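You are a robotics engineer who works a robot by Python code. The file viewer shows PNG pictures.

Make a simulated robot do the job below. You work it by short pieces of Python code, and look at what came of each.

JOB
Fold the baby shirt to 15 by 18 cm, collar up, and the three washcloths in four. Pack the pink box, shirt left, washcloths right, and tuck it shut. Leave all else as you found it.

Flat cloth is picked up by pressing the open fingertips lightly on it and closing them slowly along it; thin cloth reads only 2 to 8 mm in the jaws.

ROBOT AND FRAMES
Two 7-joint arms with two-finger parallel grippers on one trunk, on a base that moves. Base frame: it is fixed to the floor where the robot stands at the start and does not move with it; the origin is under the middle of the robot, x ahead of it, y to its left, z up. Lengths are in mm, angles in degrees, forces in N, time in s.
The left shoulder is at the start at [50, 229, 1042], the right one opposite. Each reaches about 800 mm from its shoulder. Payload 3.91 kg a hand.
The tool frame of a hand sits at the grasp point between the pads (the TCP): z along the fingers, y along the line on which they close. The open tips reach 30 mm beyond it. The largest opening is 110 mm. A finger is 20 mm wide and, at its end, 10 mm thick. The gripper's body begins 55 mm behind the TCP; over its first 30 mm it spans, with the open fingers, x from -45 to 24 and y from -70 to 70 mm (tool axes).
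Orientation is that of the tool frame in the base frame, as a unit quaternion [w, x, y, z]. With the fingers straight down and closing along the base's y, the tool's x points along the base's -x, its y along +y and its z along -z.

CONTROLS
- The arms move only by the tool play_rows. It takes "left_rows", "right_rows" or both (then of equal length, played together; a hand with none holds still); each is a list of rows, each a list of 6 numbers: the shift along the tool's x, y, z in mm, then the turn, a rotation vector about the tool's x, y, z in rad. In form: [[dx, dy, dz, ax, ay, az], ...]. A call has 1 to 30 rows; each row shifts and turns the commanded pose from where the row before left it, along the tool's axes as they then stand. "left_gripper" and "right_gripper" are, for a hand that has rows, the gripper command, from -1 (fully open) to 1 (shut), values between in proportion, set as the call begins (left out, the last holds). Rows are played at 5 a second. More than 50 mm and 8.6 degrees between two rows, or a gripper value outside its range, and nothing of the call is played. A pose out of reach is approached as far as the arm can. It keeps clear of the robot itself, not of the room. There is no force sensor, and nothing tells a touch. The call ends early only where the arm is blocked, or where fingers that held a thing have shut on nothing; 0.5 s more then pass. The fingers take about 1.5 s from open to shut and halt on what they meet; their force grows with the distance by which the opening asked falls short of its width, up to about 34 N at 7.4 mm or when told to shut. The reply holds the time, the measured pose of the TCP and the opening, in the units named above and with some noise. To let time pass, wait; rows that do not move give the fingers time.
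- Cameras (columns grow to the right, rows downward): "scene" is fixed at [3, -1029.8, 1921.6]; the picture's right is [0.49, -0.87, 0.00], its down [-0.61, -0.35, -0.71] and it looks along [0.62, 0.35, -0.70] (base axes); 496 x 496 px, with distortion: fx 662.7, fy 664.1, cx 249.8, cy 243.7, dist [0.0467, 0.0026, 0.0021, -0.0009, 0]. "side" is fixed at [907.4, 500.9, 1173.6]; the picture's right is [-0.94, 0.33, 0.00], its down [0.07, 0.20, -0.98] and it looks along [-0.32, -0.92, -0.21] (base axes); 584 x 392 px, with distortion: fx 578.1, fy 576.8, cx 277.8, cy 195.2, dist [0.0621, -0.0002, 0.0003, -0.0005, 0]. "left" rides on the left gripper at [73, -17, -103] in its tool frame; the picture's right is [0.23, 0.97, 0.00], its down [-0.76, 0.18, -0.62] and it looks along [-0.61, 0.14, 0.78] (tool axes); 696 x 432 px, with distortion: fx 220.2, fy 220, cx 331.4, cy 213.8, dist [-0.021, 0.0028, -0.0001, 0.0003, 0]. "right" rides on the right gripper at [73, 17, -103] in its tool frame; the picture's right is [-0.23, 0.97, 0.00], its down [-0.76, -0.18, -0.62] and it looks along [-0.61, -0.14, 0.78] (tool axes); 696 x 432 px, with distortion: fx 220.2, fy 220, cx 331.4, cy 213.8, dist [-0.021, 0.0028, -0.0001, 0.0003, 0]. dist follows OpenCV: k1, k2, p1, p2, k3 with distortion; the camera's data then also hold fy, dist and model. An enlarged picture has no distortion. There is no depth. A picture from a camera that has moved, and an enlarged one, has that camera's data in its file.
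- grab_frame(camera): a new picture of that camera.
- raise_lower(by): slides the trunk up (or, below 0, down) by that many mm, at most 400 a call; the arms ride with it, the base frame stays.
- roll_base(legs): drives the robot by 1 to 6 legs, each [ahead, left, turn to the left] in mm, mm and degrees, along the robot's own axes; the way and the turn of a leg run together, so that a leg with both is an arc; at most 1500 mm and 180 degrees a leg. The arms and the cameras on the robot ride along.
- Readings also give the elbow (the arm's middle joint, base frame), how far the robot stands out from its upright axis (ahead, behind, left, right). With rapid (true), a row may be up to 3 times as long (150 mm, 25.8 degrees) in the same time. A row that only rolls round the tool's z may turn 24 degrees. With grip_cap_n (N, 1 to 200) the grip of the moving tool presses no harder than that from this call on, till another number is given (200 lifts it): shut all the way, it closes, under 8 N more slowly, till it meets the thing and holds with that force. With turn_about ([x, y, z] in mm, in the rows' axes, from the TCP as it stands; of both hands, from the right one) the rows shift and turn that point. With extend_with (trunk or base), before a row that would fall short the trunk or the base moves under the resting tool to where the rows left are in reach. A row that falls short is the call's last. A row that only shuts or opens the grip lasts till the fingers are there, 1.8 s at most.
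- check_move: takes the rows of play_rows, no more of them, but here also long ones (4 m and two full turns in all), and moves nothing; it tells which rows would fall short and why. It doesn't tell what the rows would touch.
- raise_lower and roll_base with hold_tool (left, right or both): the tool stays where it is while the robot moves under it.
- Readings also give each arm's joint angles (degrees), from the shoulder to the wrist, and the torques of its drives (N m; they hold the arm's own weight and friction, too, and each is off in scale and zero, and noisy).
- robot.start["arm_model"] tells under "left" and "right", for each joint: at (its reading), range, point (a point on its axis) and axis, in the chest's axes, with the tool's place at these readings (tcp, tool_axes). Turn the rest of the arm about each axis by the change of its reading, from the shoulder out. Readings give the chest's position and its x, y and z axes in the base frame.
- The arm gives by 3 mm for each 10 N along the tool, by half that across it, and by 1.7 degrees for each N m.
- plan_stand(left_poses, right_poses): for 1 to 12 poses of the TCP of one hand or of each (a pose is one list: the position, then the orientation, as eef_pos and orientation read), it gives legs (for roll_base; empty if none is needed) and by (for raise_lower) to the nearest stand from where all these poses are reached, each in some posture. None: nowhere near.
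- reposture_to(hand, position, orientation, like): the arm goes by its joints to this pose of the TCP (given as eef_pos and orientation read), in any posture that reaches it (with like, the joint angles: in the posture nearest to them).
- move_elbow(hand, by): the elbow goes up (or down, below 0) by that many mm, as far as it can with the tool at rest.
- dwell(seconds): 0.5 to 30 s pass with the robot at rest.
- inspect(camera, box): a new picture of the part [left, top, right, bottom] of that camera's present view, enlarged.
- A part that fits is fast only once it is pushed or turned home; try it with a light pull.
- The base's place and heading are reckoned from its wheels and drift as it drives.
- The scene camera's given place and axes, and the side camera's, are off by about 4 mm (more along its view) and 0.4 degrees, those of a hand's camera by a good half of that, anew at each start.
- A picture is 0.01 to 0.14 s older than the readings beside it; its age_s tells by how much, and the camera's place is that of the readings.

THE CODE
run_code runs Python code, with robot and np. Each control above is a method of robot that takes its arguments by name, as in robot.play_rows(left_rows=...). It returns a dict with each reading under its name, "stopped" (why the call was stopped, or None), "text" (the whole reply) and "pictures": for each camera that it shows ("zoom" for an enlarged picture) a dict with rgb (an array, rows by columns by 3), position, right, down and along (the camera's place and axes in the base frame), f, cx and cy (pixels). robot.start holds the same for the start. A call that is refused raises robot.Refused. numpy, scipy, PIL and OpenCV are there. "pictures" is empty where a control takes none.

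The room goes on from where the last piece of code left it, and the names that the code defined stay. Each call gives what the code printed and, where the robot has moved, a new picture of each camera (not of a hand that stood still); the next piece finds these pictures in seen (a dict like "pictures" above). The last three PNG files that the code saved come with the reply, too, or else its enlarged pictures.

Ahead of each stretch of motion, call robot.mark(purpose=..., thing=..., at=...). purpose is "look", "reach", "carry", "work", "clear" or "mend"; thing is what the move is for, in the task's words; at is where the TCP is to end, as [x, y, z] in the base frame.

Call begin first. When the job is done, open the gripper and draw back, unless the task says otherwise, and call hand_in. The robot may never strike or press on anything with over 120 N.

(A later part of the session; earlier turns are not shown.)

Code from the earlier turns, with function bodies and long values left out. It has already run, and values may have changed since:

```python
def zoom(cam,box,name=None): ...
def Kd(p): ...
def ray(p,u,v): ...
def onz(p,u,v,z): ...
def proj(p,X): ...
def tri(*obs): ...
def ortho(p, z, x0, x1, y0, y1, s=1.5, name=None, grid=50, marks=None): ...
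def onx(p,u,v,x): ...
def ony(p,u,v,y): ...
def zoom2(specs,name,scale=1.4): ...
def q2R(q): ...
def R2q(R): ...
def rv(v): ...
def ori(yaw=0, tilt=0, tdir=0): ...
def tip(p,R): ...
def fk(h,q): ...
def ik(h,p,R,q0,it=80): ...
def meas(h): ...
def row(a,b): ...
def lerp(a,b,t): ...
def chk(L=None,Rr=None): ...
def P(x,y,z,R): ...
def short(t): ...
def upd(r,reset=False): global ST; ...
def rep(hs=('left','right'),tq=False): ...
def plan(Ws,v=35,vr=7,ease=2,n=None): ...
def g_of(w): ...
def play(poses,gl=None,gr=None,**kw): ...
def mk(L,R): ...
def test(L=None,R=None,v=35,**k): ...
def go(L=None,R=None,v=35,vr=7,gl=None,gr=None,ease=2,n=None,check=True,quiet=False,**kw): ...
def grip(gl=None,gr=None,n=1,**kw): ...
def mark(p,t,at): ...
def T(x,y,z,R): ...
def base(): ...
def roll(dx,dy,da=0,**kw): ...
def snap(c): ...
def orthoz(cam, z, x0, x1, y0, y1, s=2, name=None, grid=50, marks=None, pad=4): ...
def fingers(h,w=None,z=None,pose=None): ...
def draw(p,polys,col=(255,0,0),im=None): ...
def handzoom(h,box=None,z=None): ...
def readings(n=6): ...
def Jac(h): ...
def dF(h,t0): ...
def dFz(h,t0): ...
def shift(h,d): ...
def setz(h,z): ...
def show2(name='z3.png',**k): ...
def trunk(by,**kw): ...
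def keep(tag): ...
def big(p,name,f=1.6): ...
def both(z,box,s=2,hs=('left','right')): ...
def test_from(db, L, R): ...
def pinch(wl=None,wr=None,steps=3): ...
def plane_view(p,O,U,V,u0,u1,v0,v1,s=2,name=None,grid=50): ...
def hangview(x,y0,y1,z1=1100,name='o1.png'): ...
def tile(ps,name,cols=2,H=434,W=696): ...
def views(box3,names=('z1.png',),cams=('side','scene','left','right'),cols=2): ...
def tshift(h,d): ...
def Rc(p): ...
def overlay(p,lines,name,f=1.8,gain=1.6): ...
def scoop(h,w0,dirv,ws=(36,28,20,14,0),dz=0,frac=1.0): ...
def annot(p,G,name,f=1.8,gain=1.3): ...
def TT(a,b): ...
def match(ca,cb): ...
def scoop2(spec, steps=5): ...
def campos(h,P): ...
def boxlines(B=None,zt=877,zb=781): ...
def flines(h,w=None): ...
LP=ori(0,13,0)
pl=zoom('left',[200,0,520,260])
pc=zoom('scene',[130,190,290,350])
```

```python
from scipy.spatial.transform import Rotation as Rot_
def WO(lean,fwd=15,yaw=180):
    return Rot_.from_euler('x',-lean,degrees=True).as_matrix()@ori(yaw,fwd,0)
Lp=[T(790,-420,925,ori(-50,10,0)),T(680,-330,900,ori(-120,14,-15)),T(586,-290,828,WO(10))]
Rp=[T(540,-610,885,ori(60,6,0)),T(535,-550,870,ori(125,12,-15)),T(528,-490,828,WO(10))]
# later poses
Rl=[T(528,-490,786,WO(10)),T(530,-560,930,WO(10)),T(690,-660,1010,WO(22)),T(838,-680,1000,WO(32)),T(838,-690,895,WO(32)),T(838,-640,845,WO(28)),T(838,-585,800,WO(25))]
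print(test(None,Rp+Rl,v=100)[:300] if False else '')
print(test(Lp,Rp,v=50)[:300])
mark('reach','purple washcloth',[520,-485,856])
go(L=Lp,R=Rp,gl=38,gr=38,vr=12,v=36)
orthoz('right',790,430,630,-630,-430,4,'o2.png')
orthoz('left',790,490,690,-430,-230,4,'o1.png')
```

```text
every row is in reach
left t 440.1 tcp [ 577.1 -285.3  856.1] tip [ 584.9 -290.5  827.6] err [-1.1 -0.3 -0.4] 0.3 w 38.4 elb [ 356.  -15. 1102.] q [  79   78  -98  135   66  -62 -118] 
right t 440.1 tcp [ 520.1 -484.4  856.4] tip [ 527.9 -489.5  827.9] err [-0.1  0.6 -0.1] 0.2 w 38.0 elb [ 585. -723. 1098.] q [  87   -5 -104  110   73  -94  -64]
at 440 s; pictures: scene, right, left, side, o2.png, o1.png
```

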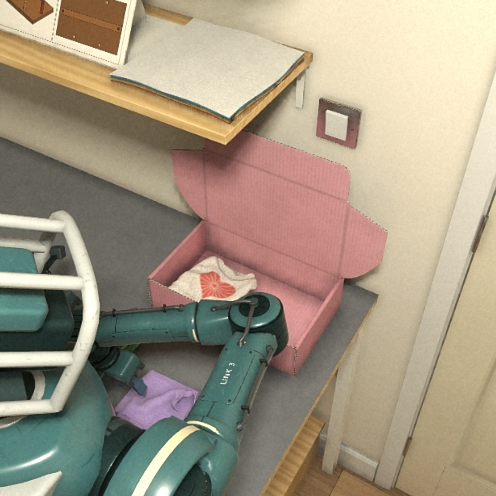

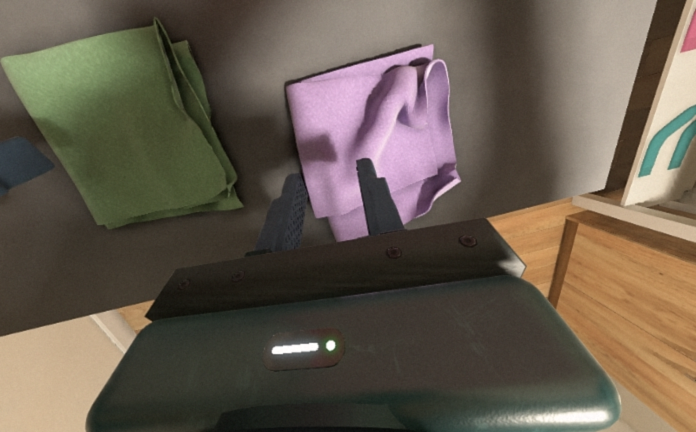

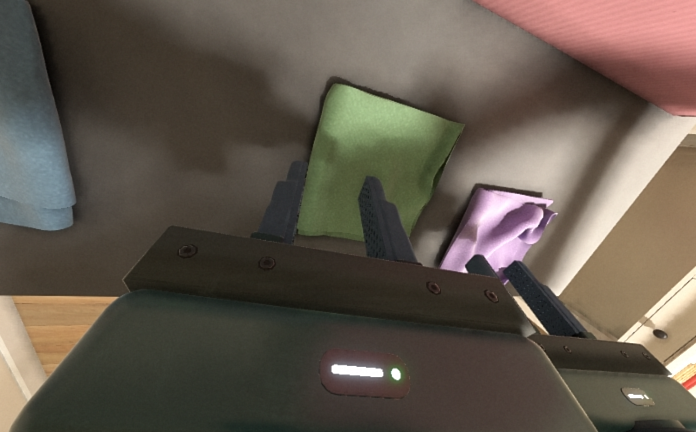

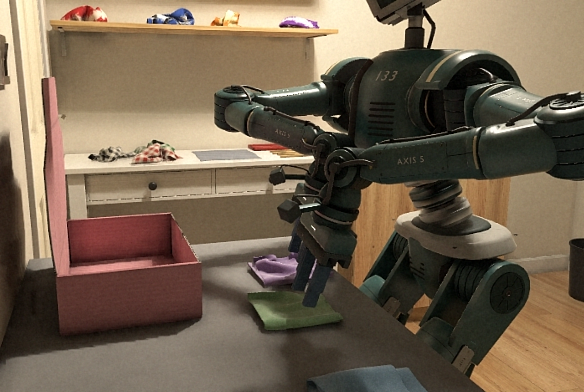

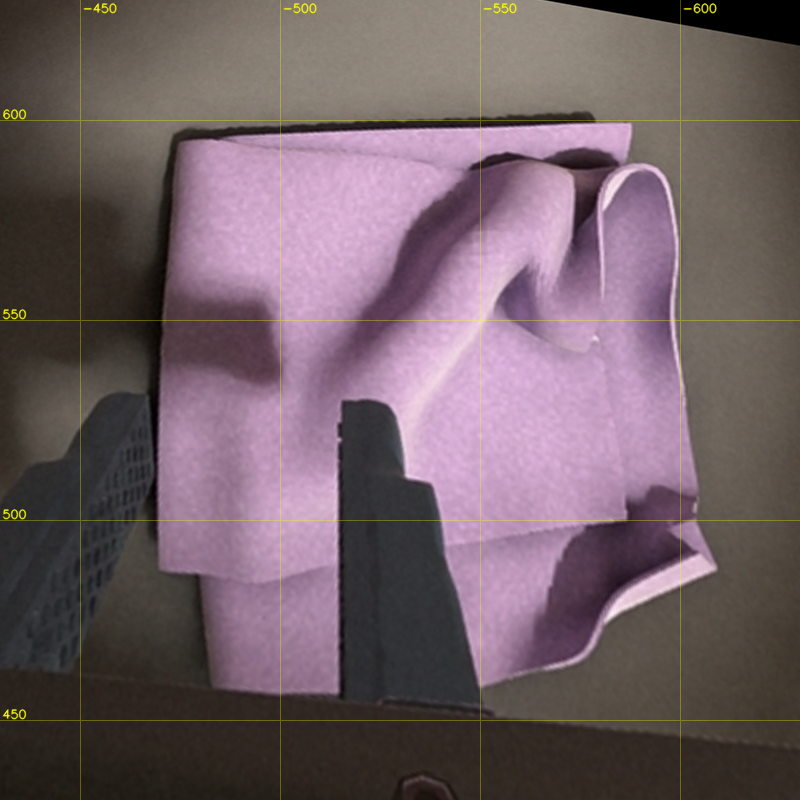

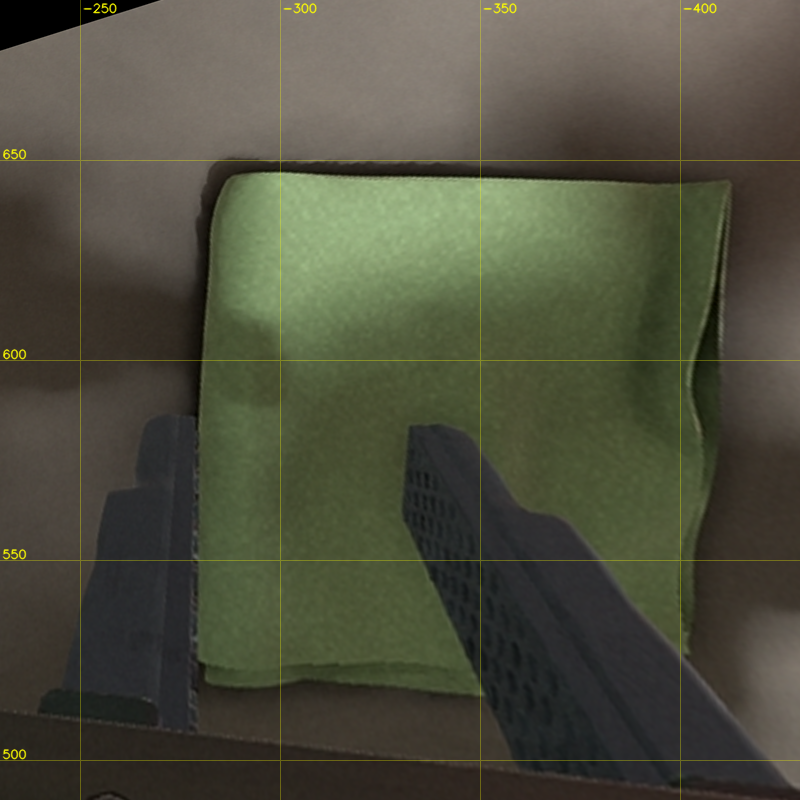

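```python
mark('reach','purple washcloth',[525,-480,814])
go(L=[T(584,-294,805,WO(10)),T(584,-294,786.5,WO(10))],R=[T(533,-485,805,WO(10)),T(533,-485,785.5,WO(10))],v=16)
mark('work','purple washcloth',[525,-493,814])
scoop2({'left':(38,(0,-1),0.75),'right':(38,(0,-1),0.75)},steps=4)
rep()
mark('carry','purple washcloth',[525,-515,875])
go(L=[T(584,-322,840,WO(10))],R=[T(533,-515,843,WO(10))],v=18)
pl=zoom('left',[220,40,500,250]); pr=zoom('right',[220,20,500,250]); p4=zoom('side',[230,225,370,345])
tile([pl,pr,p4],'a.png')
```

```text
left t 441.3 tcp [ 575.4 -288.7  815.8] tip [ 583.3 -293.8  787.3] err [-0.8  0.3  0.8] 0.4 w 38.4 elb [ 366.  -19. 1090.] q [  73   76 -101  132   59  -57 -115] 
right t 441.3 tcp [ 525.6 -479.5  814.9] tip [ 533.4 -484.6  786.4] err [0.4 0.5 0.9] 0.3 w 37.8 elb [ 581. -717. 1076.] q [  83   -6 -108  106   69  -91  -65] 
left t 444.6 tcp [ 575.8 -302.1  817.1] tip [ 583.7 -307.2  788.6] err [-0.4 -0.4  2.1] 0.4 w 4.2 elb [ 380.  -24. 1090.] q [  76   73 -104  133   57  -58 -111] 
right t 444.6 tcp [ 524.9 -492.2  814.8] tip [ 532.7 -497.2  786.3] err [-0.3  0.5  0.8] 0.3 w 4.1 elb [ 584. -729. 1077.] q [  83   -4 -109  108   68  -90  -64] 
left t 446.0 tcp [ 575.6 -317.3  868.7] tip [ 583.4 -322.4  840.2] err [-0.6 -0.3  0.2] 0.2 w 3.5 elb [ 386.  -25. 1102.] q [  82   72  -98  137   66  -66 -110] 
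right t 446.0 tcp [ 524.8 -508.8  871.9] tip [ 532.5 -514.   843.4] err [-0.4  1.2  0.4] 0.4 w 3.6 elb [ 589. -748. 1113.] q [  90   -1 -103  115   75  -94  -64]
at 446 s; pictures: scene, right, left, side, a.png
```

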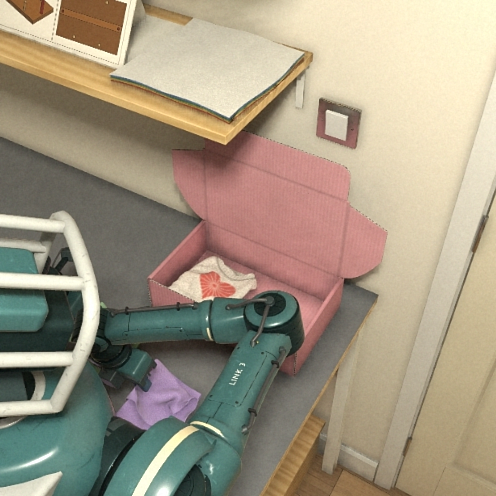

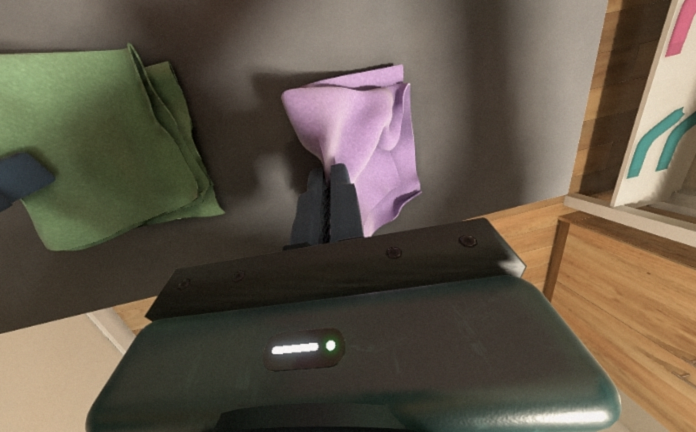

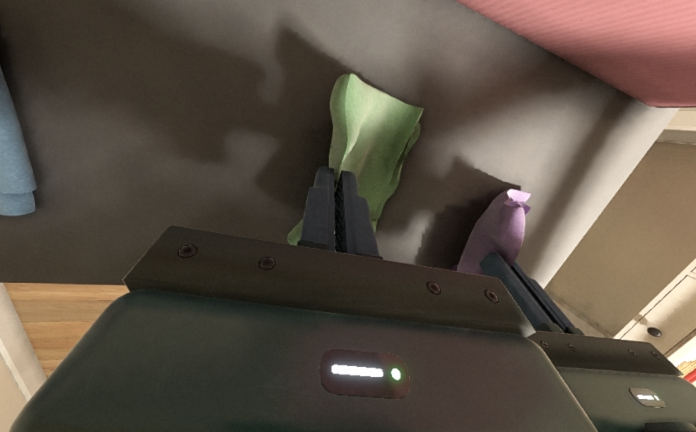

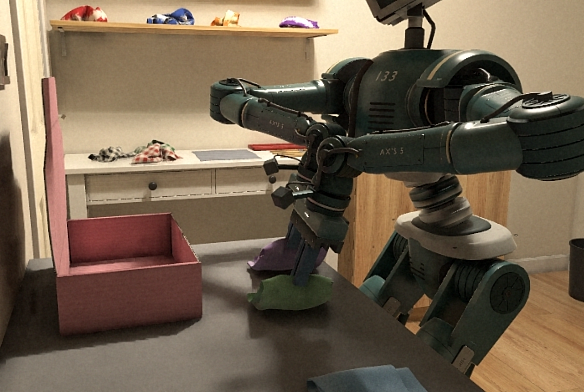

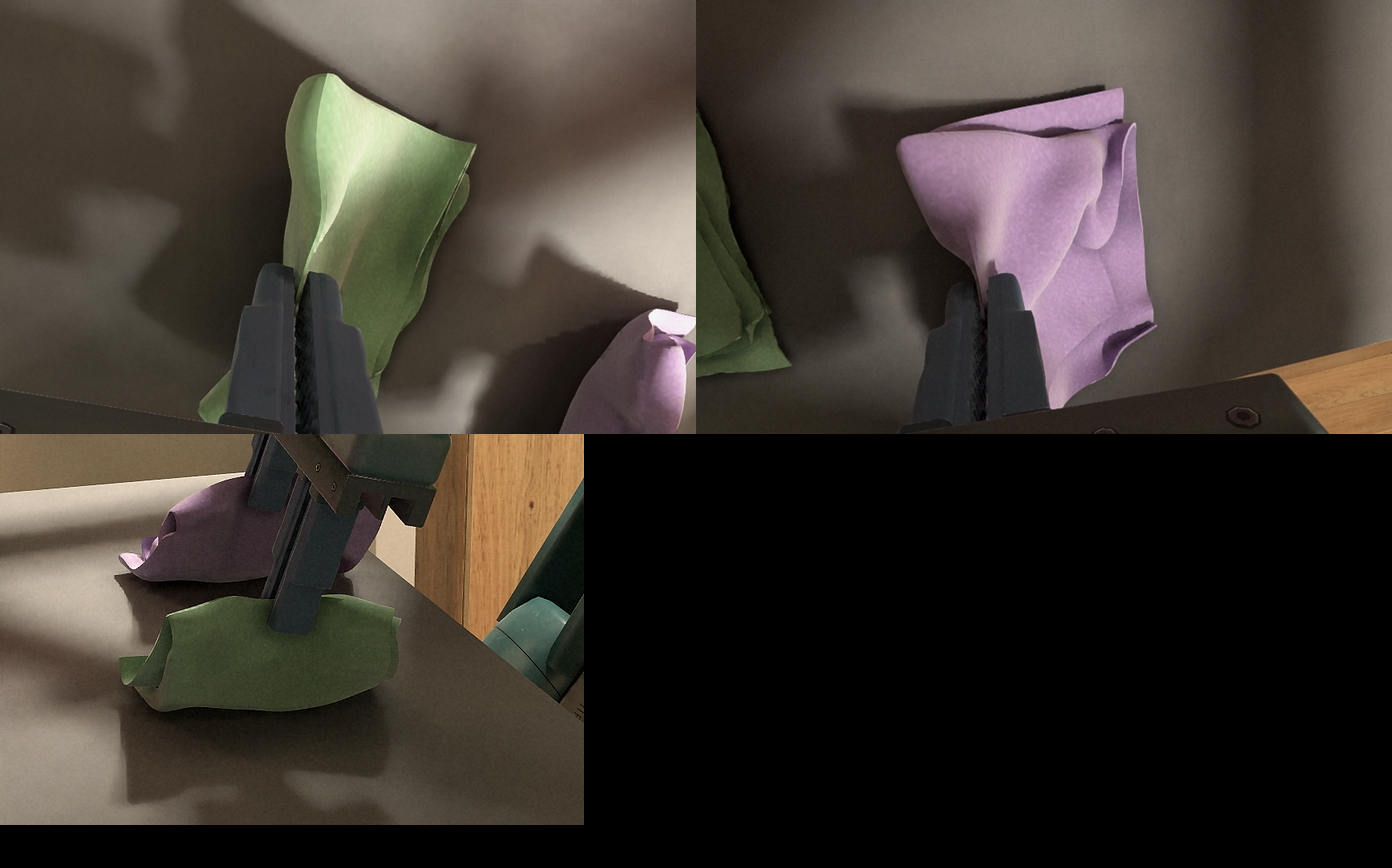

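```python
Rp=[T(535,-548,905,WO(10)),T(580,-605,990,WO(14)),T(710,-655,1008,WO(22)),T(836,-668,985,WO(30))]
Lp=[T(584,-342,890,WO(10)),T(590,-350,925,WO(10)),T(600,-350,945,WO(10)),T(610,-350,960,WO(10))]
Rl=[T(836,-680,900,WO(32)),T(836,-640,850,WO(28)),T(836,-583,800,WO(25))]
print(test(None,Rp+Rl,v=50)[:300])
mark('carry','purple washcloth',[828,-654,1010])
go(L=Lp,R=Rp,v=28)
pl=zoom('left',[220,40,500,250]); pr=zoom('right',[150,0,560,260]); p4=zoom('side',[60,150,360,350]); pc=zoom('scene',[200,200,360,380])
tile([pl,pr,p4,pc],'a.png')
```

```text
every row is in reach
left t 450.2 tcp [ 601.7 -345.3  988.9] tip [ 609.5 -350.4  960.4] err [-0.5 -0.3  0.4] 0.2 w 3.5 elb [ 425.  -42. 1138.] q [  96   65  -86  133   88  -81 -110] 
right t 450.2 tcp [ 828.2 -653.6 1009.8] tip [ 835.9 -668.1  984.7] err [-0.  -0.1 -0.3] 0.2 w 3.5 elb [ 580. -785. 1198.] q [ 105    6 -109   61   81  -97 -132]
at 451 s; pictures: scene, right, left, side, a.png
```

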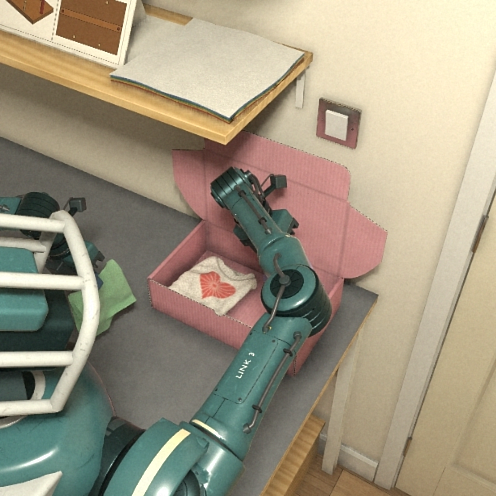

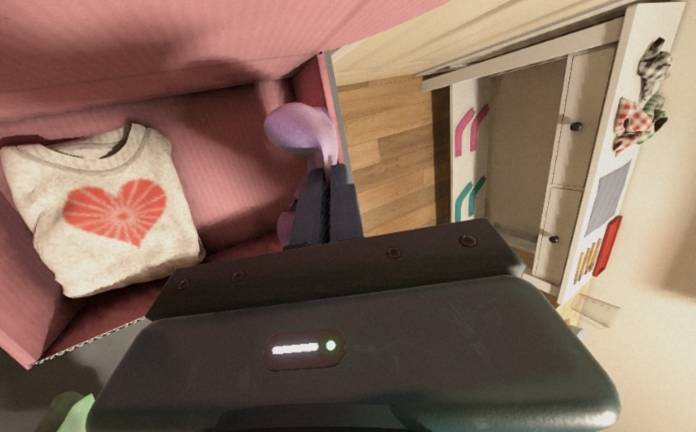

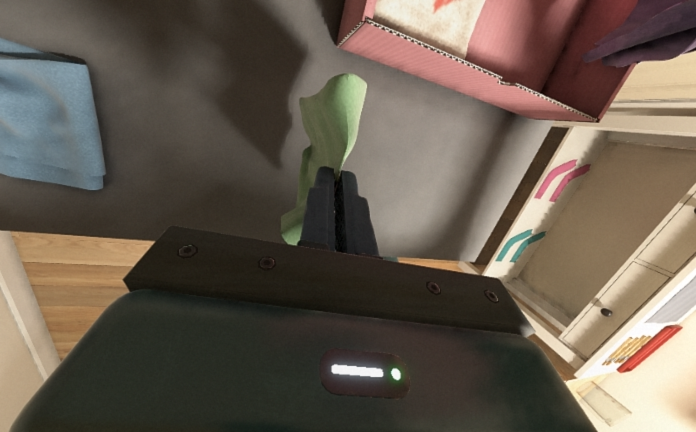

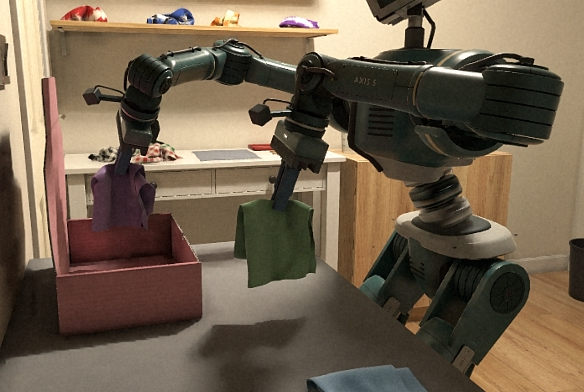

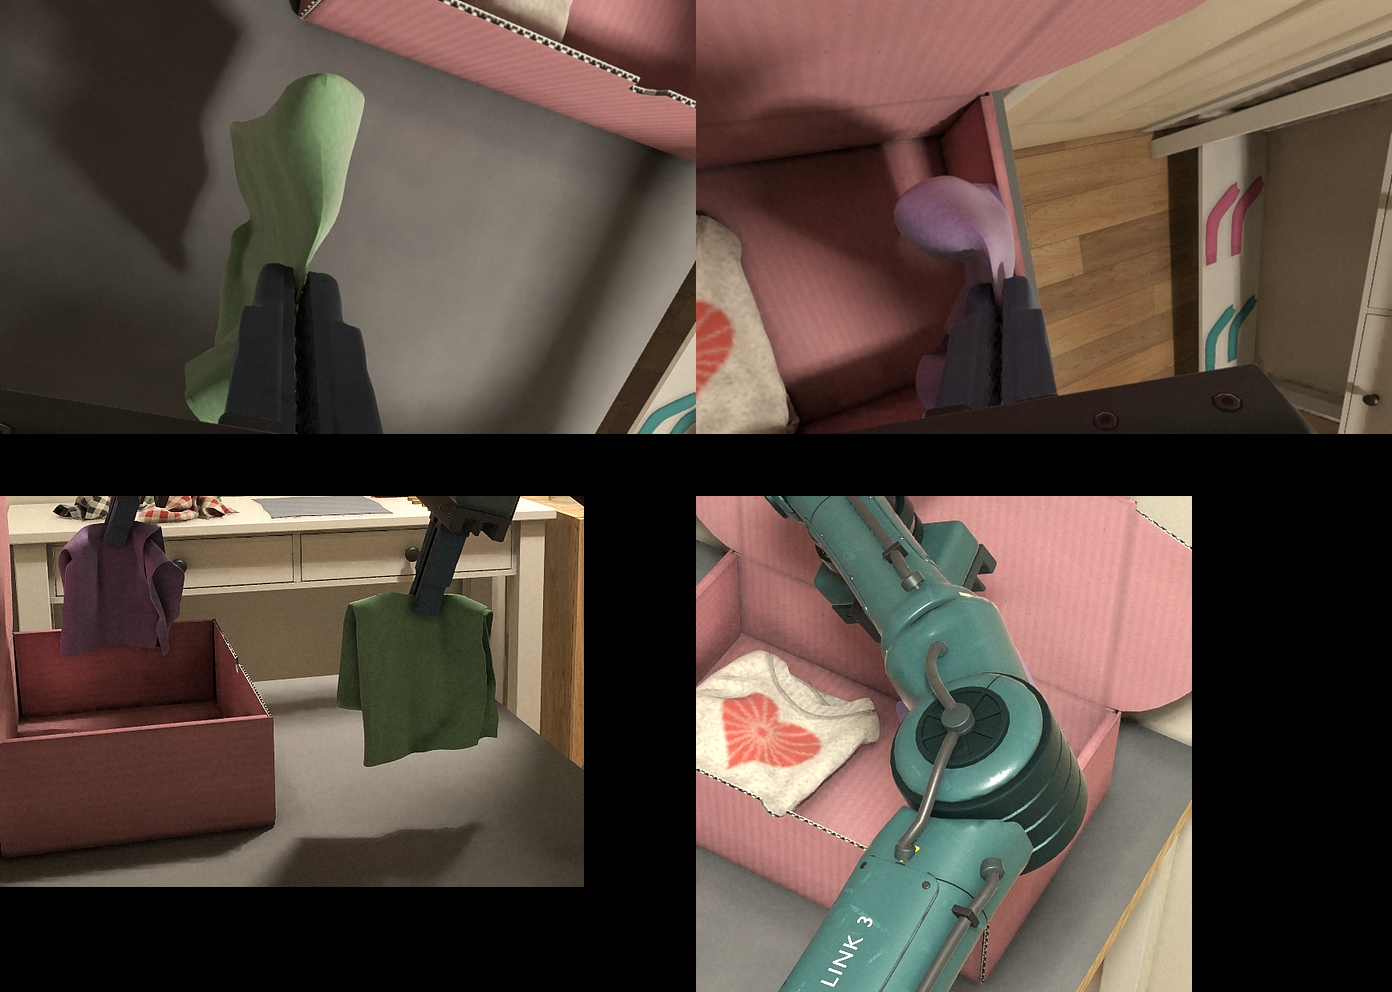

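```python
p4=zoom('side',[80,150,170,240]); pl=zoom('left',[560,0,696,90]); tile([p4,pl],'a.png')
orthoz('right',803,710,970,-750,-350,2.6,'o2.png')
orthoz('right',877,710,970,-780,-350,2.4,'o1.png')
```

```text
at 451 s; pictures: a.png, o2.png, o1.png
```

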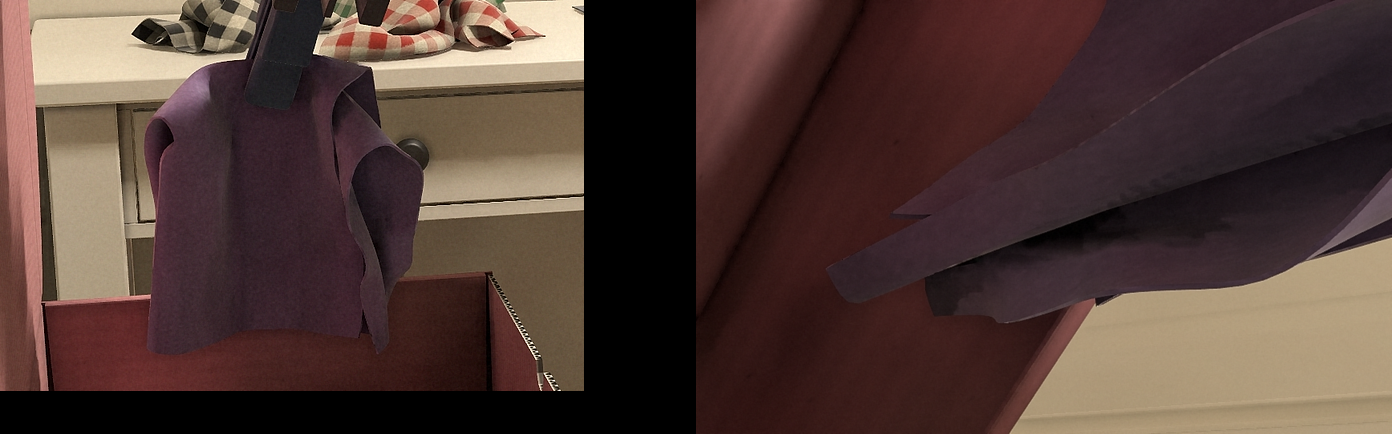

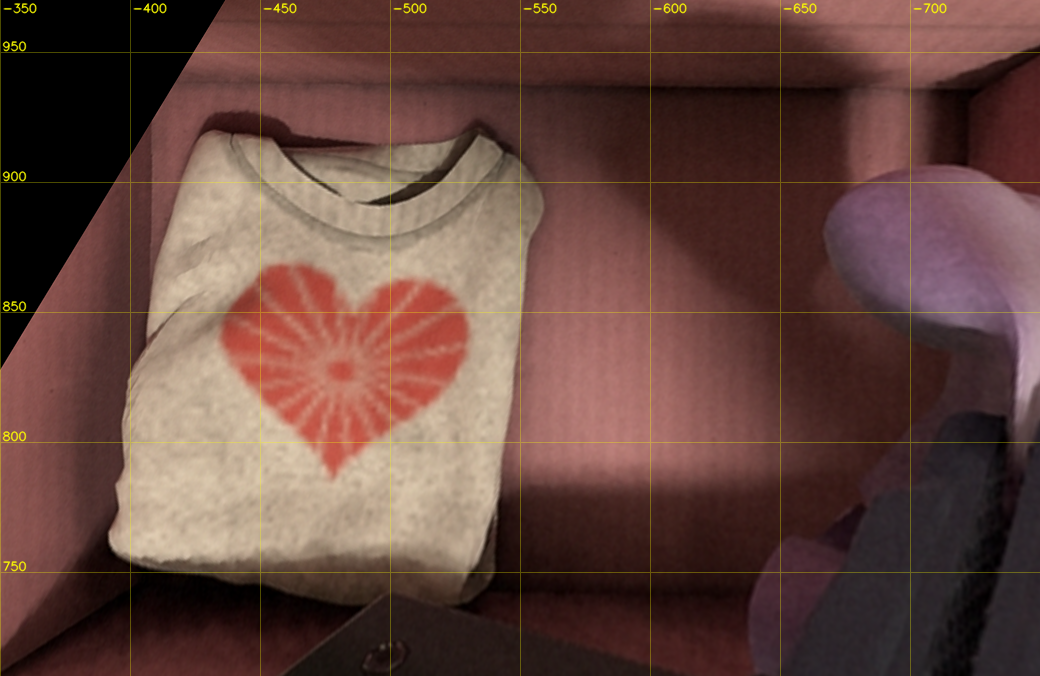

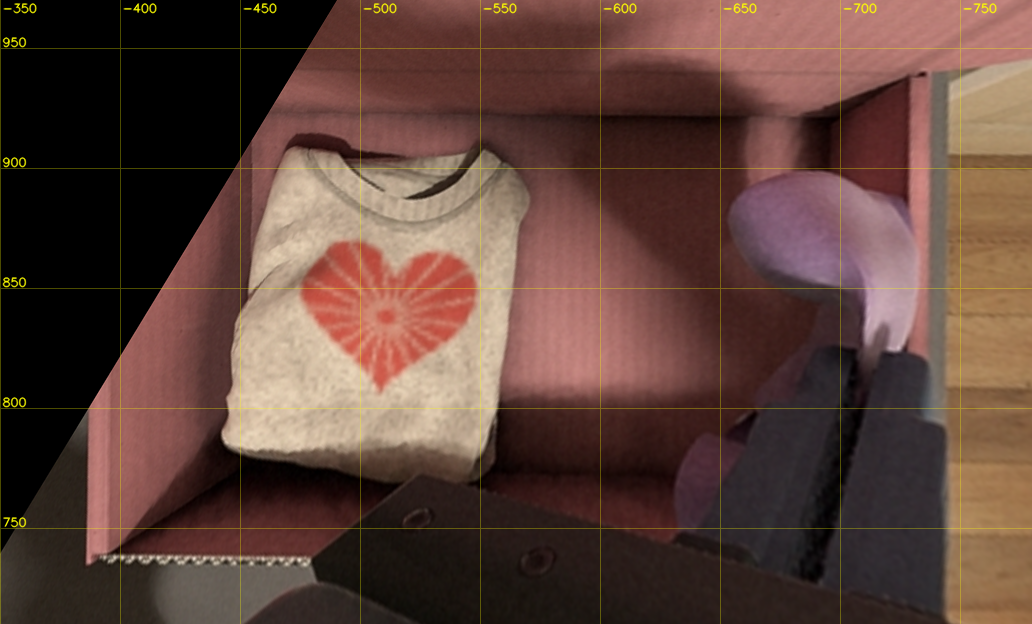

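```python
mark('carry','purple washcloth',[830,-698,935])
go(R=[T(838,-690,945,WO(8)),T(838,-698,905,WO(-4))],v=22)
pl=zoom('left',[500,0,696,130]); pr=zoom('right',[200,20,480,260]); p4=zoom('side',[70,170,200,280]); pc=zoom('scene',[220,220,360,380])
tile([pl,pr,p4,pc],'a.png')
```

```text
right t 452.8 tcp [ 829.6 -700.   934.1] tip [ 837.5 -698.   905.2] err [-0.6  0.   0.2] 0.2 w 3.5 elb [ 556. -912. 1145.] q [  95   30  -99   76   87  -71 -132]
at 453 s; pictures: scene, right, side, a.png
```

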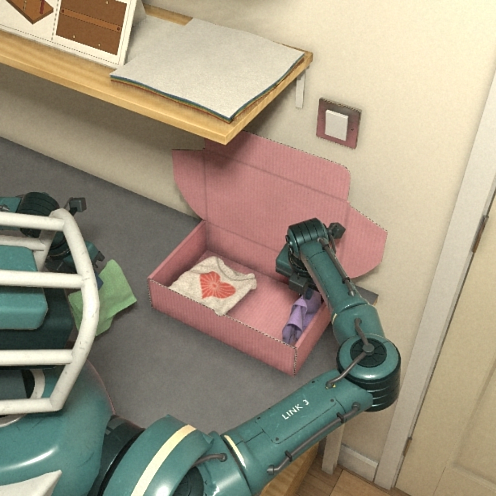

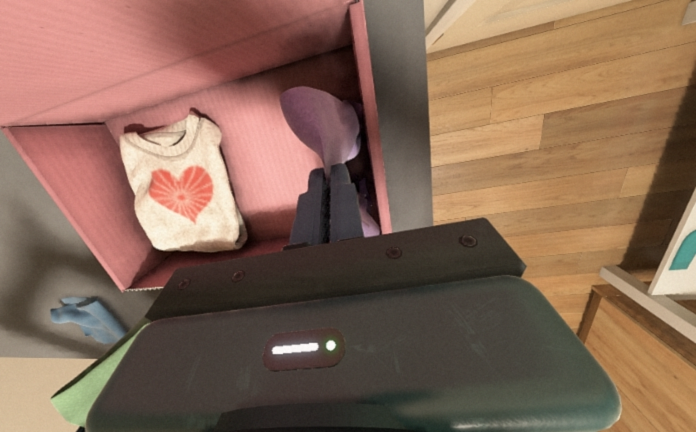

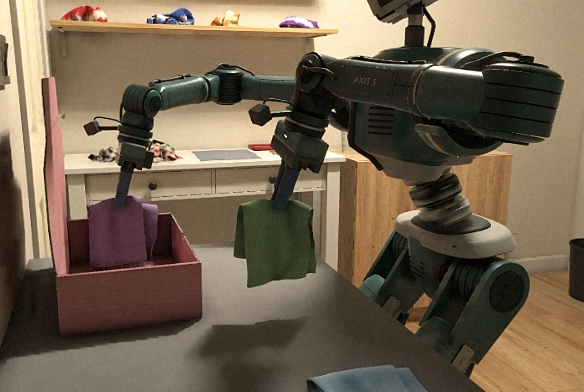

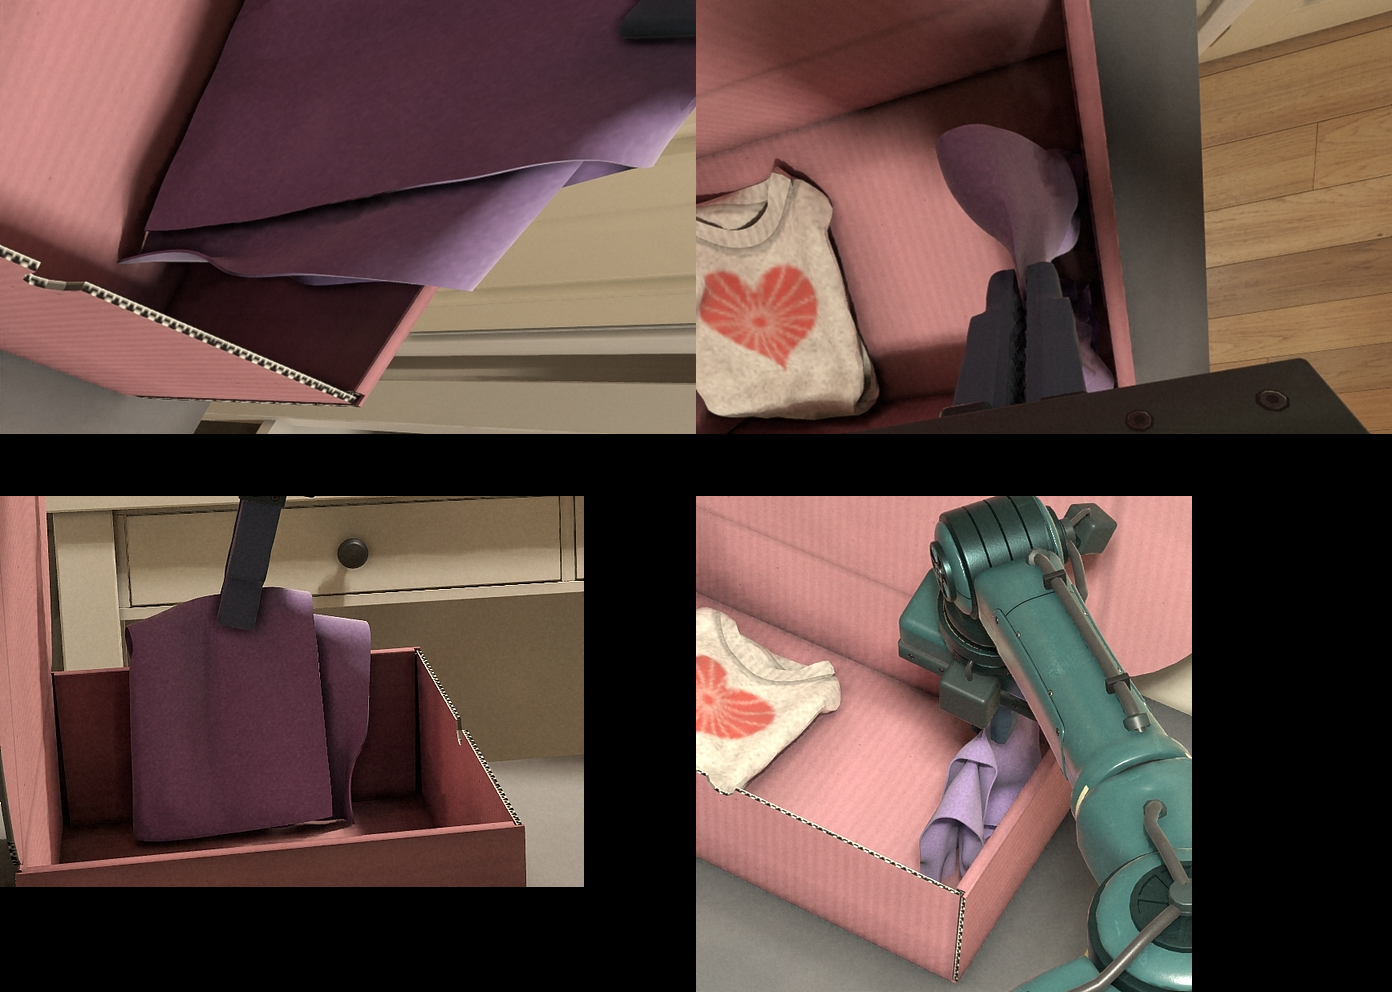

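```python
path=[(841,-701,884,-3),(843,-678,876,0),(844,-640,853,6),(844,-606,824,15),(844,-588,798,22)]
mark('carry','purple washcloth',[836,-577,825])
go(R=[T(x,y,z,WO(l)) for x,y,z,l in path],v=18)
pr=zoom('right',[200,20,520,260]); pc=zoom('scene',[220,220,360,380]); pl=zoom('left',[430,0,640,130])
tile([pr,pc,pl],'a.png')
orthoz('right',795,730,950,-750,-520,3.4,'o2.png')
```

```text
right t 456.2 tcp [ 835.9 -576.9  825.6] tip [ 843.7 -587.9  798.8] err [-0.3  0.2  0.7] 0.3 w 3.5 elb [ 580. -708. 1084.] q [  84   -8 -111   40   76  -80 -128]
at 456 s; pictures: scene, right, side, a.png, o2.png
```

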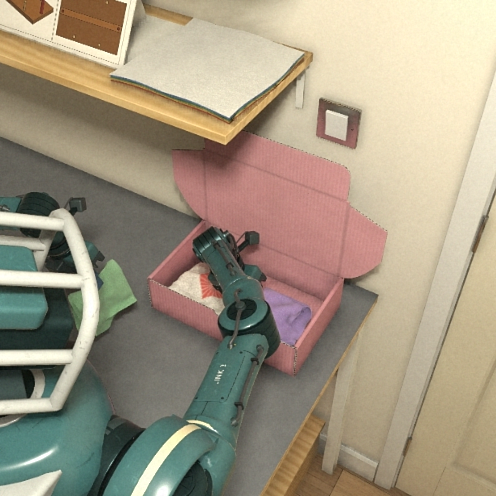

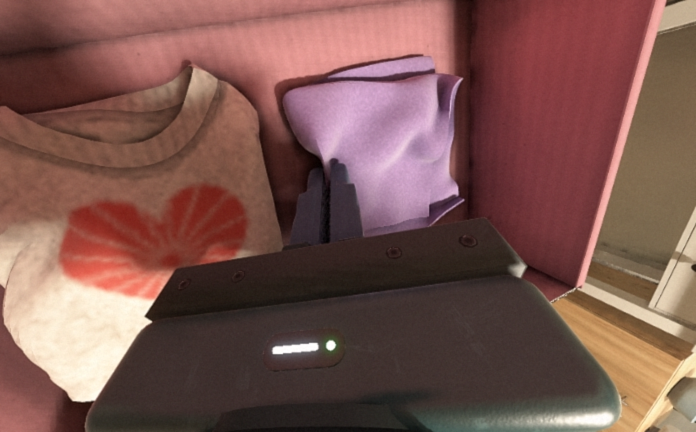

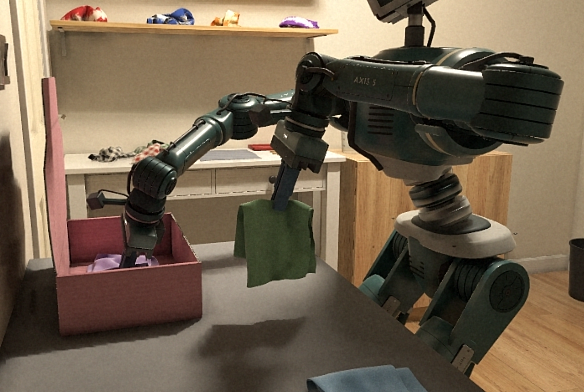

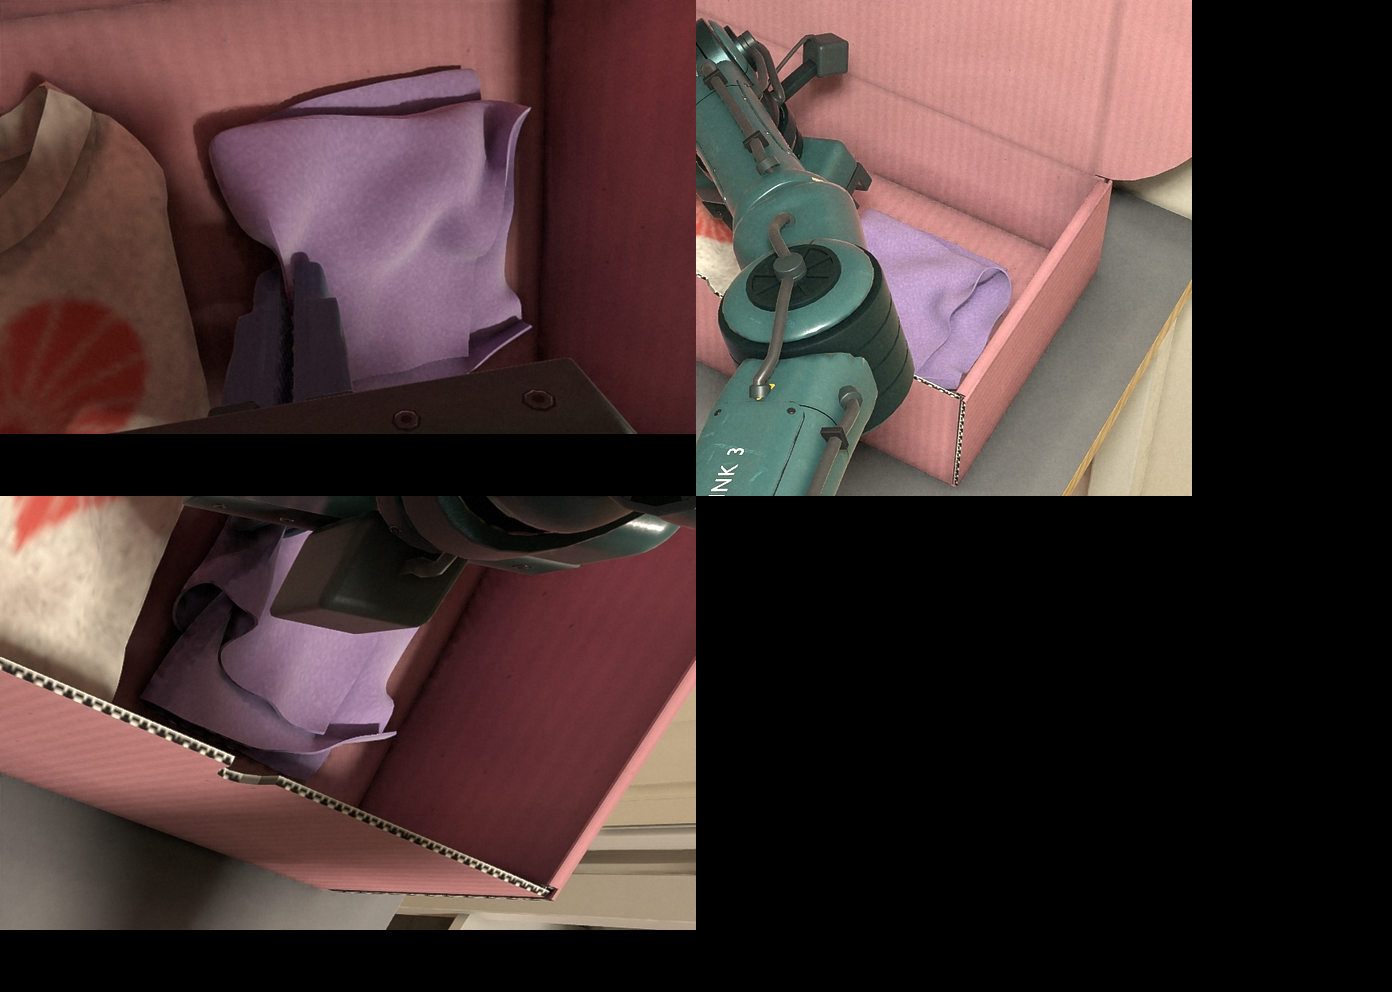

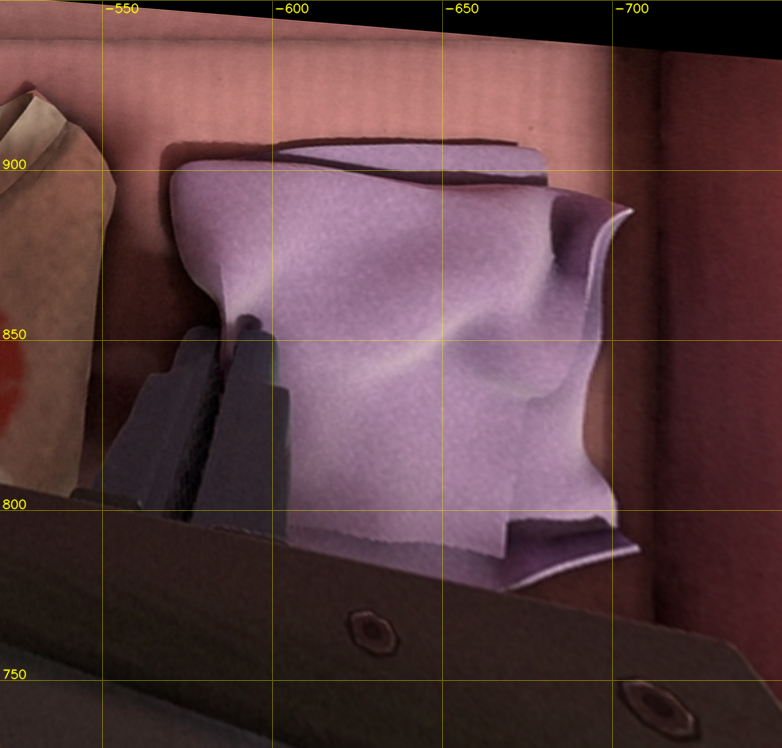

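```python
mark('clear','purple washcloth',[660,-760,1010])
grip(None,16,n=1)
Rp=[T(844,-578,803,WO(20)),T(838,-566,840,WO(18)),T(815,-590,930,WO(10)),T(740,-700,975,WO(0,25)),T(680,-780,985,WO(-5,35))]
Lp=[T(610,-350,961,WO(10)),T(610,-350,963,WO(10)),T(615,-355,975,WO(8)),T(630,-400,1000,WO(6)),T(660,-470,1008,WO(5))]
go(L=Lp,R=Rp,v=30)
pc=zoom('scene',[200,220,360,380]); pl=zoom('left',[330,0,600,180]); p4=zoom('side',[60,150,360,350])
tile([pc,pl,p4],'a.png')
orthoz('scene',798,730,950,-750,-520,3.4,'o2.png')
```

```text
left t 460.2 tcp [ 651.5 -467.8 1036.6] tip [ 659.4 -470.4 1007.8] err [-0.7 -0.3 -0.3] 0.3 w 3.5 elb [ 537. -160. 1186.] q [104  33 -87 114  91 -88 -98] 
right t 460.2 tcp [ 662.4 -781.2 1010. ] tip [ 679.6 -779.1  985.5] err [-0.4  0.9  0.5] 0.1 w 15.5 elb [  403. -1055.  1157.] q [ 108   69 -100  133   69  -72 -110]
at 462 s; pictures: scene, right, left, side, a.png, o2.png
```

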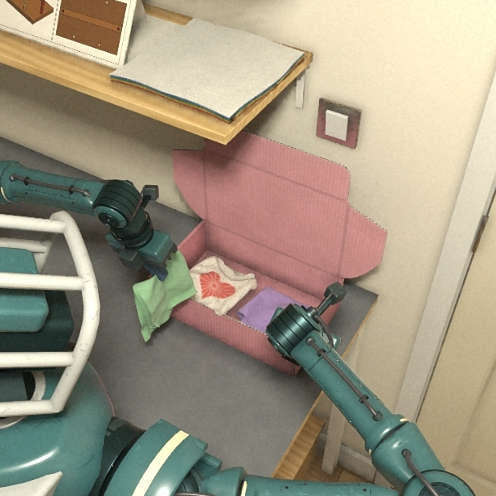

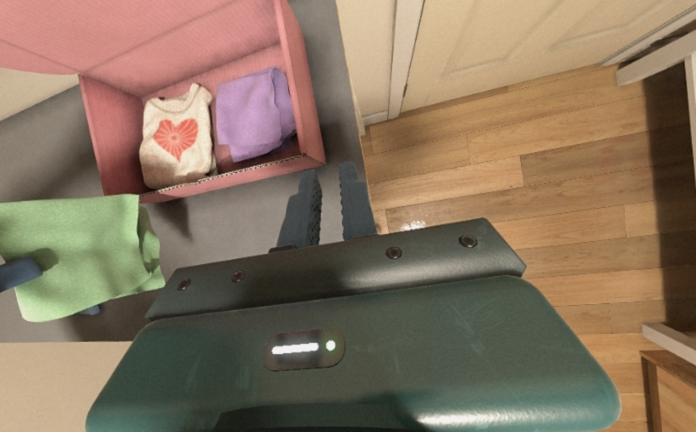

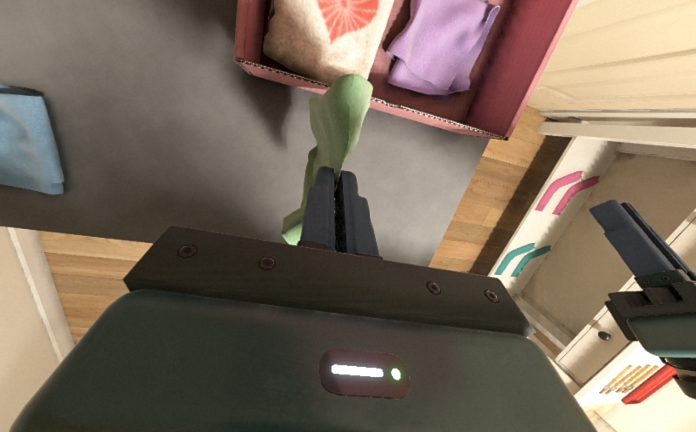

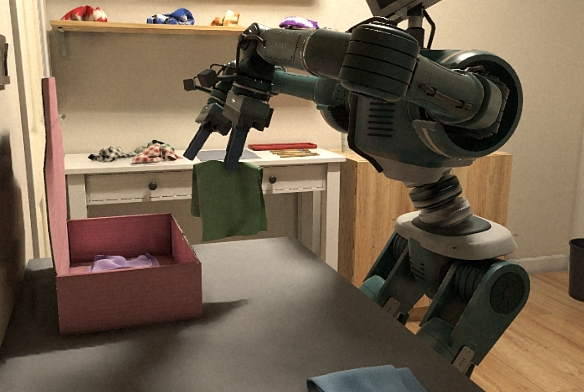

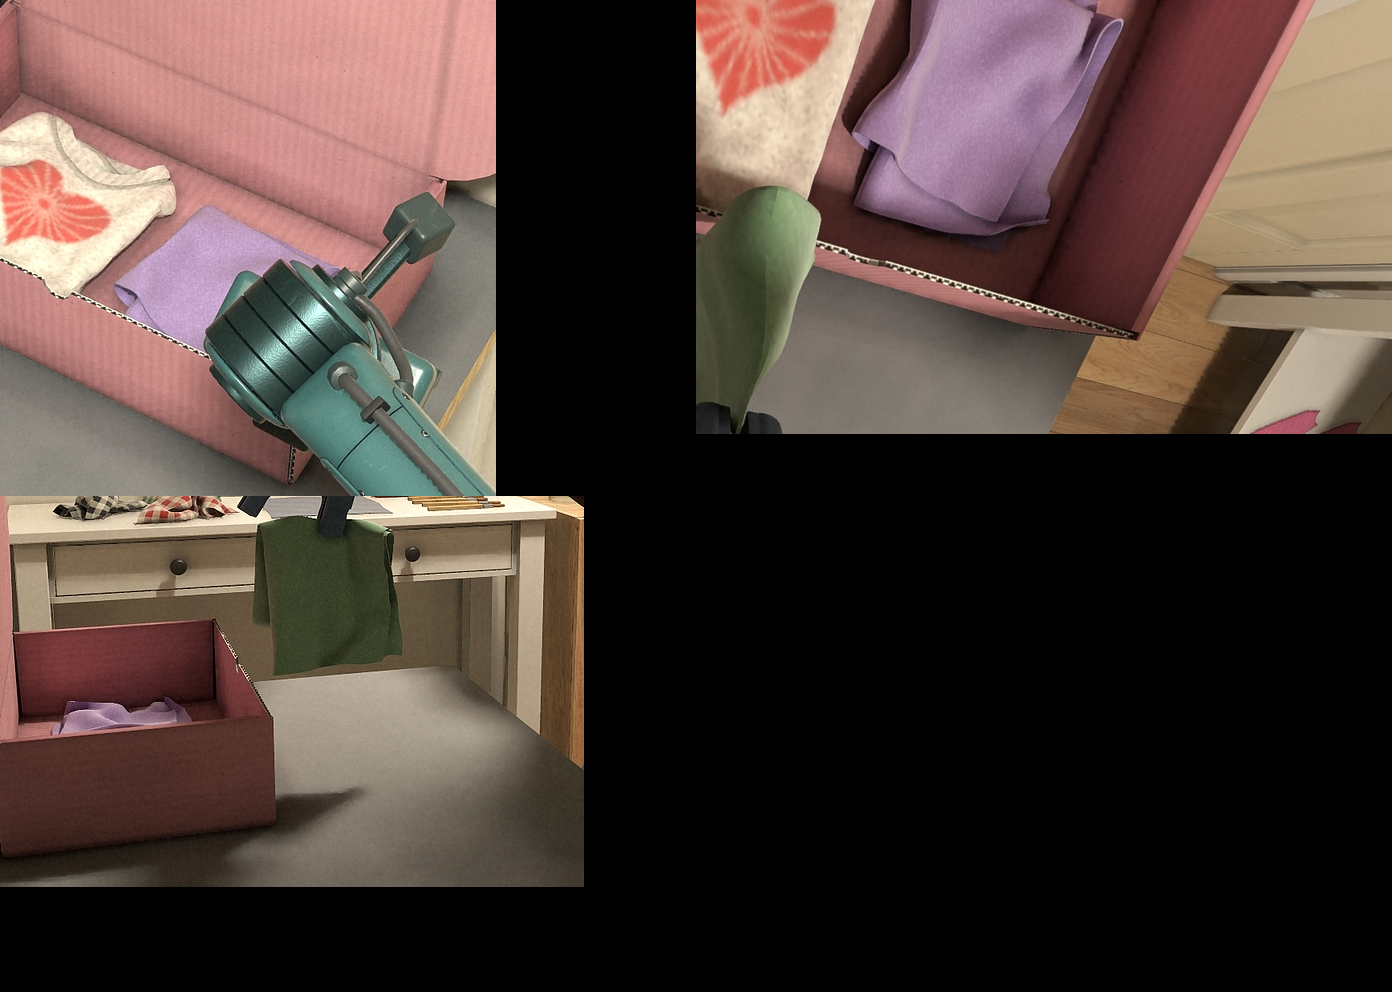

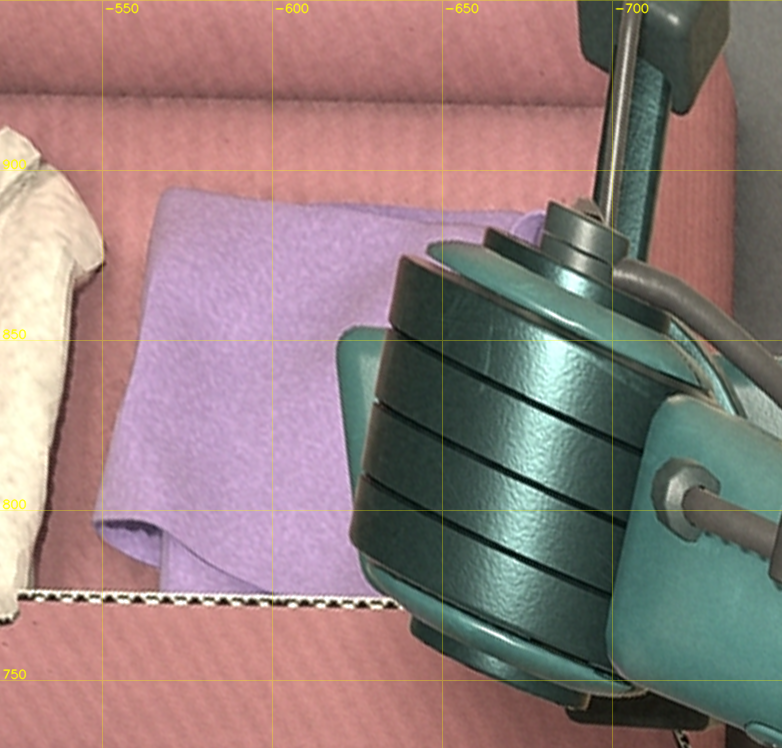

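```python
Lp=[T(740,-590,1010,WO(10)),T(825,-660,985,WO(12)),T(836,-680,930,WO(11))]
Ll=[T(837,-678,908,WO(11)),T(838,-660,897,WO(11)),T(838,-625,870,WO(14)),T(838,-594,838,WO(19)),T(838,-578,812,WO(22))]
print(test(Lp+Ll,None)[:300])
mark('carry','green washcloth',[828,-674,958])
go(L=Lp,v=28)
pc=zoom('scene',[200,200,360,380]); pl=zoom('left',[200,0,500,250]); p4=zoom('side',[60,150,220,290]); pr=zoom('right',[150,20,350,190])
tile([pc,pl,p4,pr],'a.png')
```

```text
every row is in reach
left t 464.7 tcp [ 827.2 -674.8  958. ] tip [ 835.  -680.3  929.6] err [-1.  -0.3 -0.4] 0.1 w 3.5 elb [ 567. -426. 1127.] q [  91  -18  -88   32   84  -74 -129]
at 465 s; pictures: scene, left, side, a.png
```

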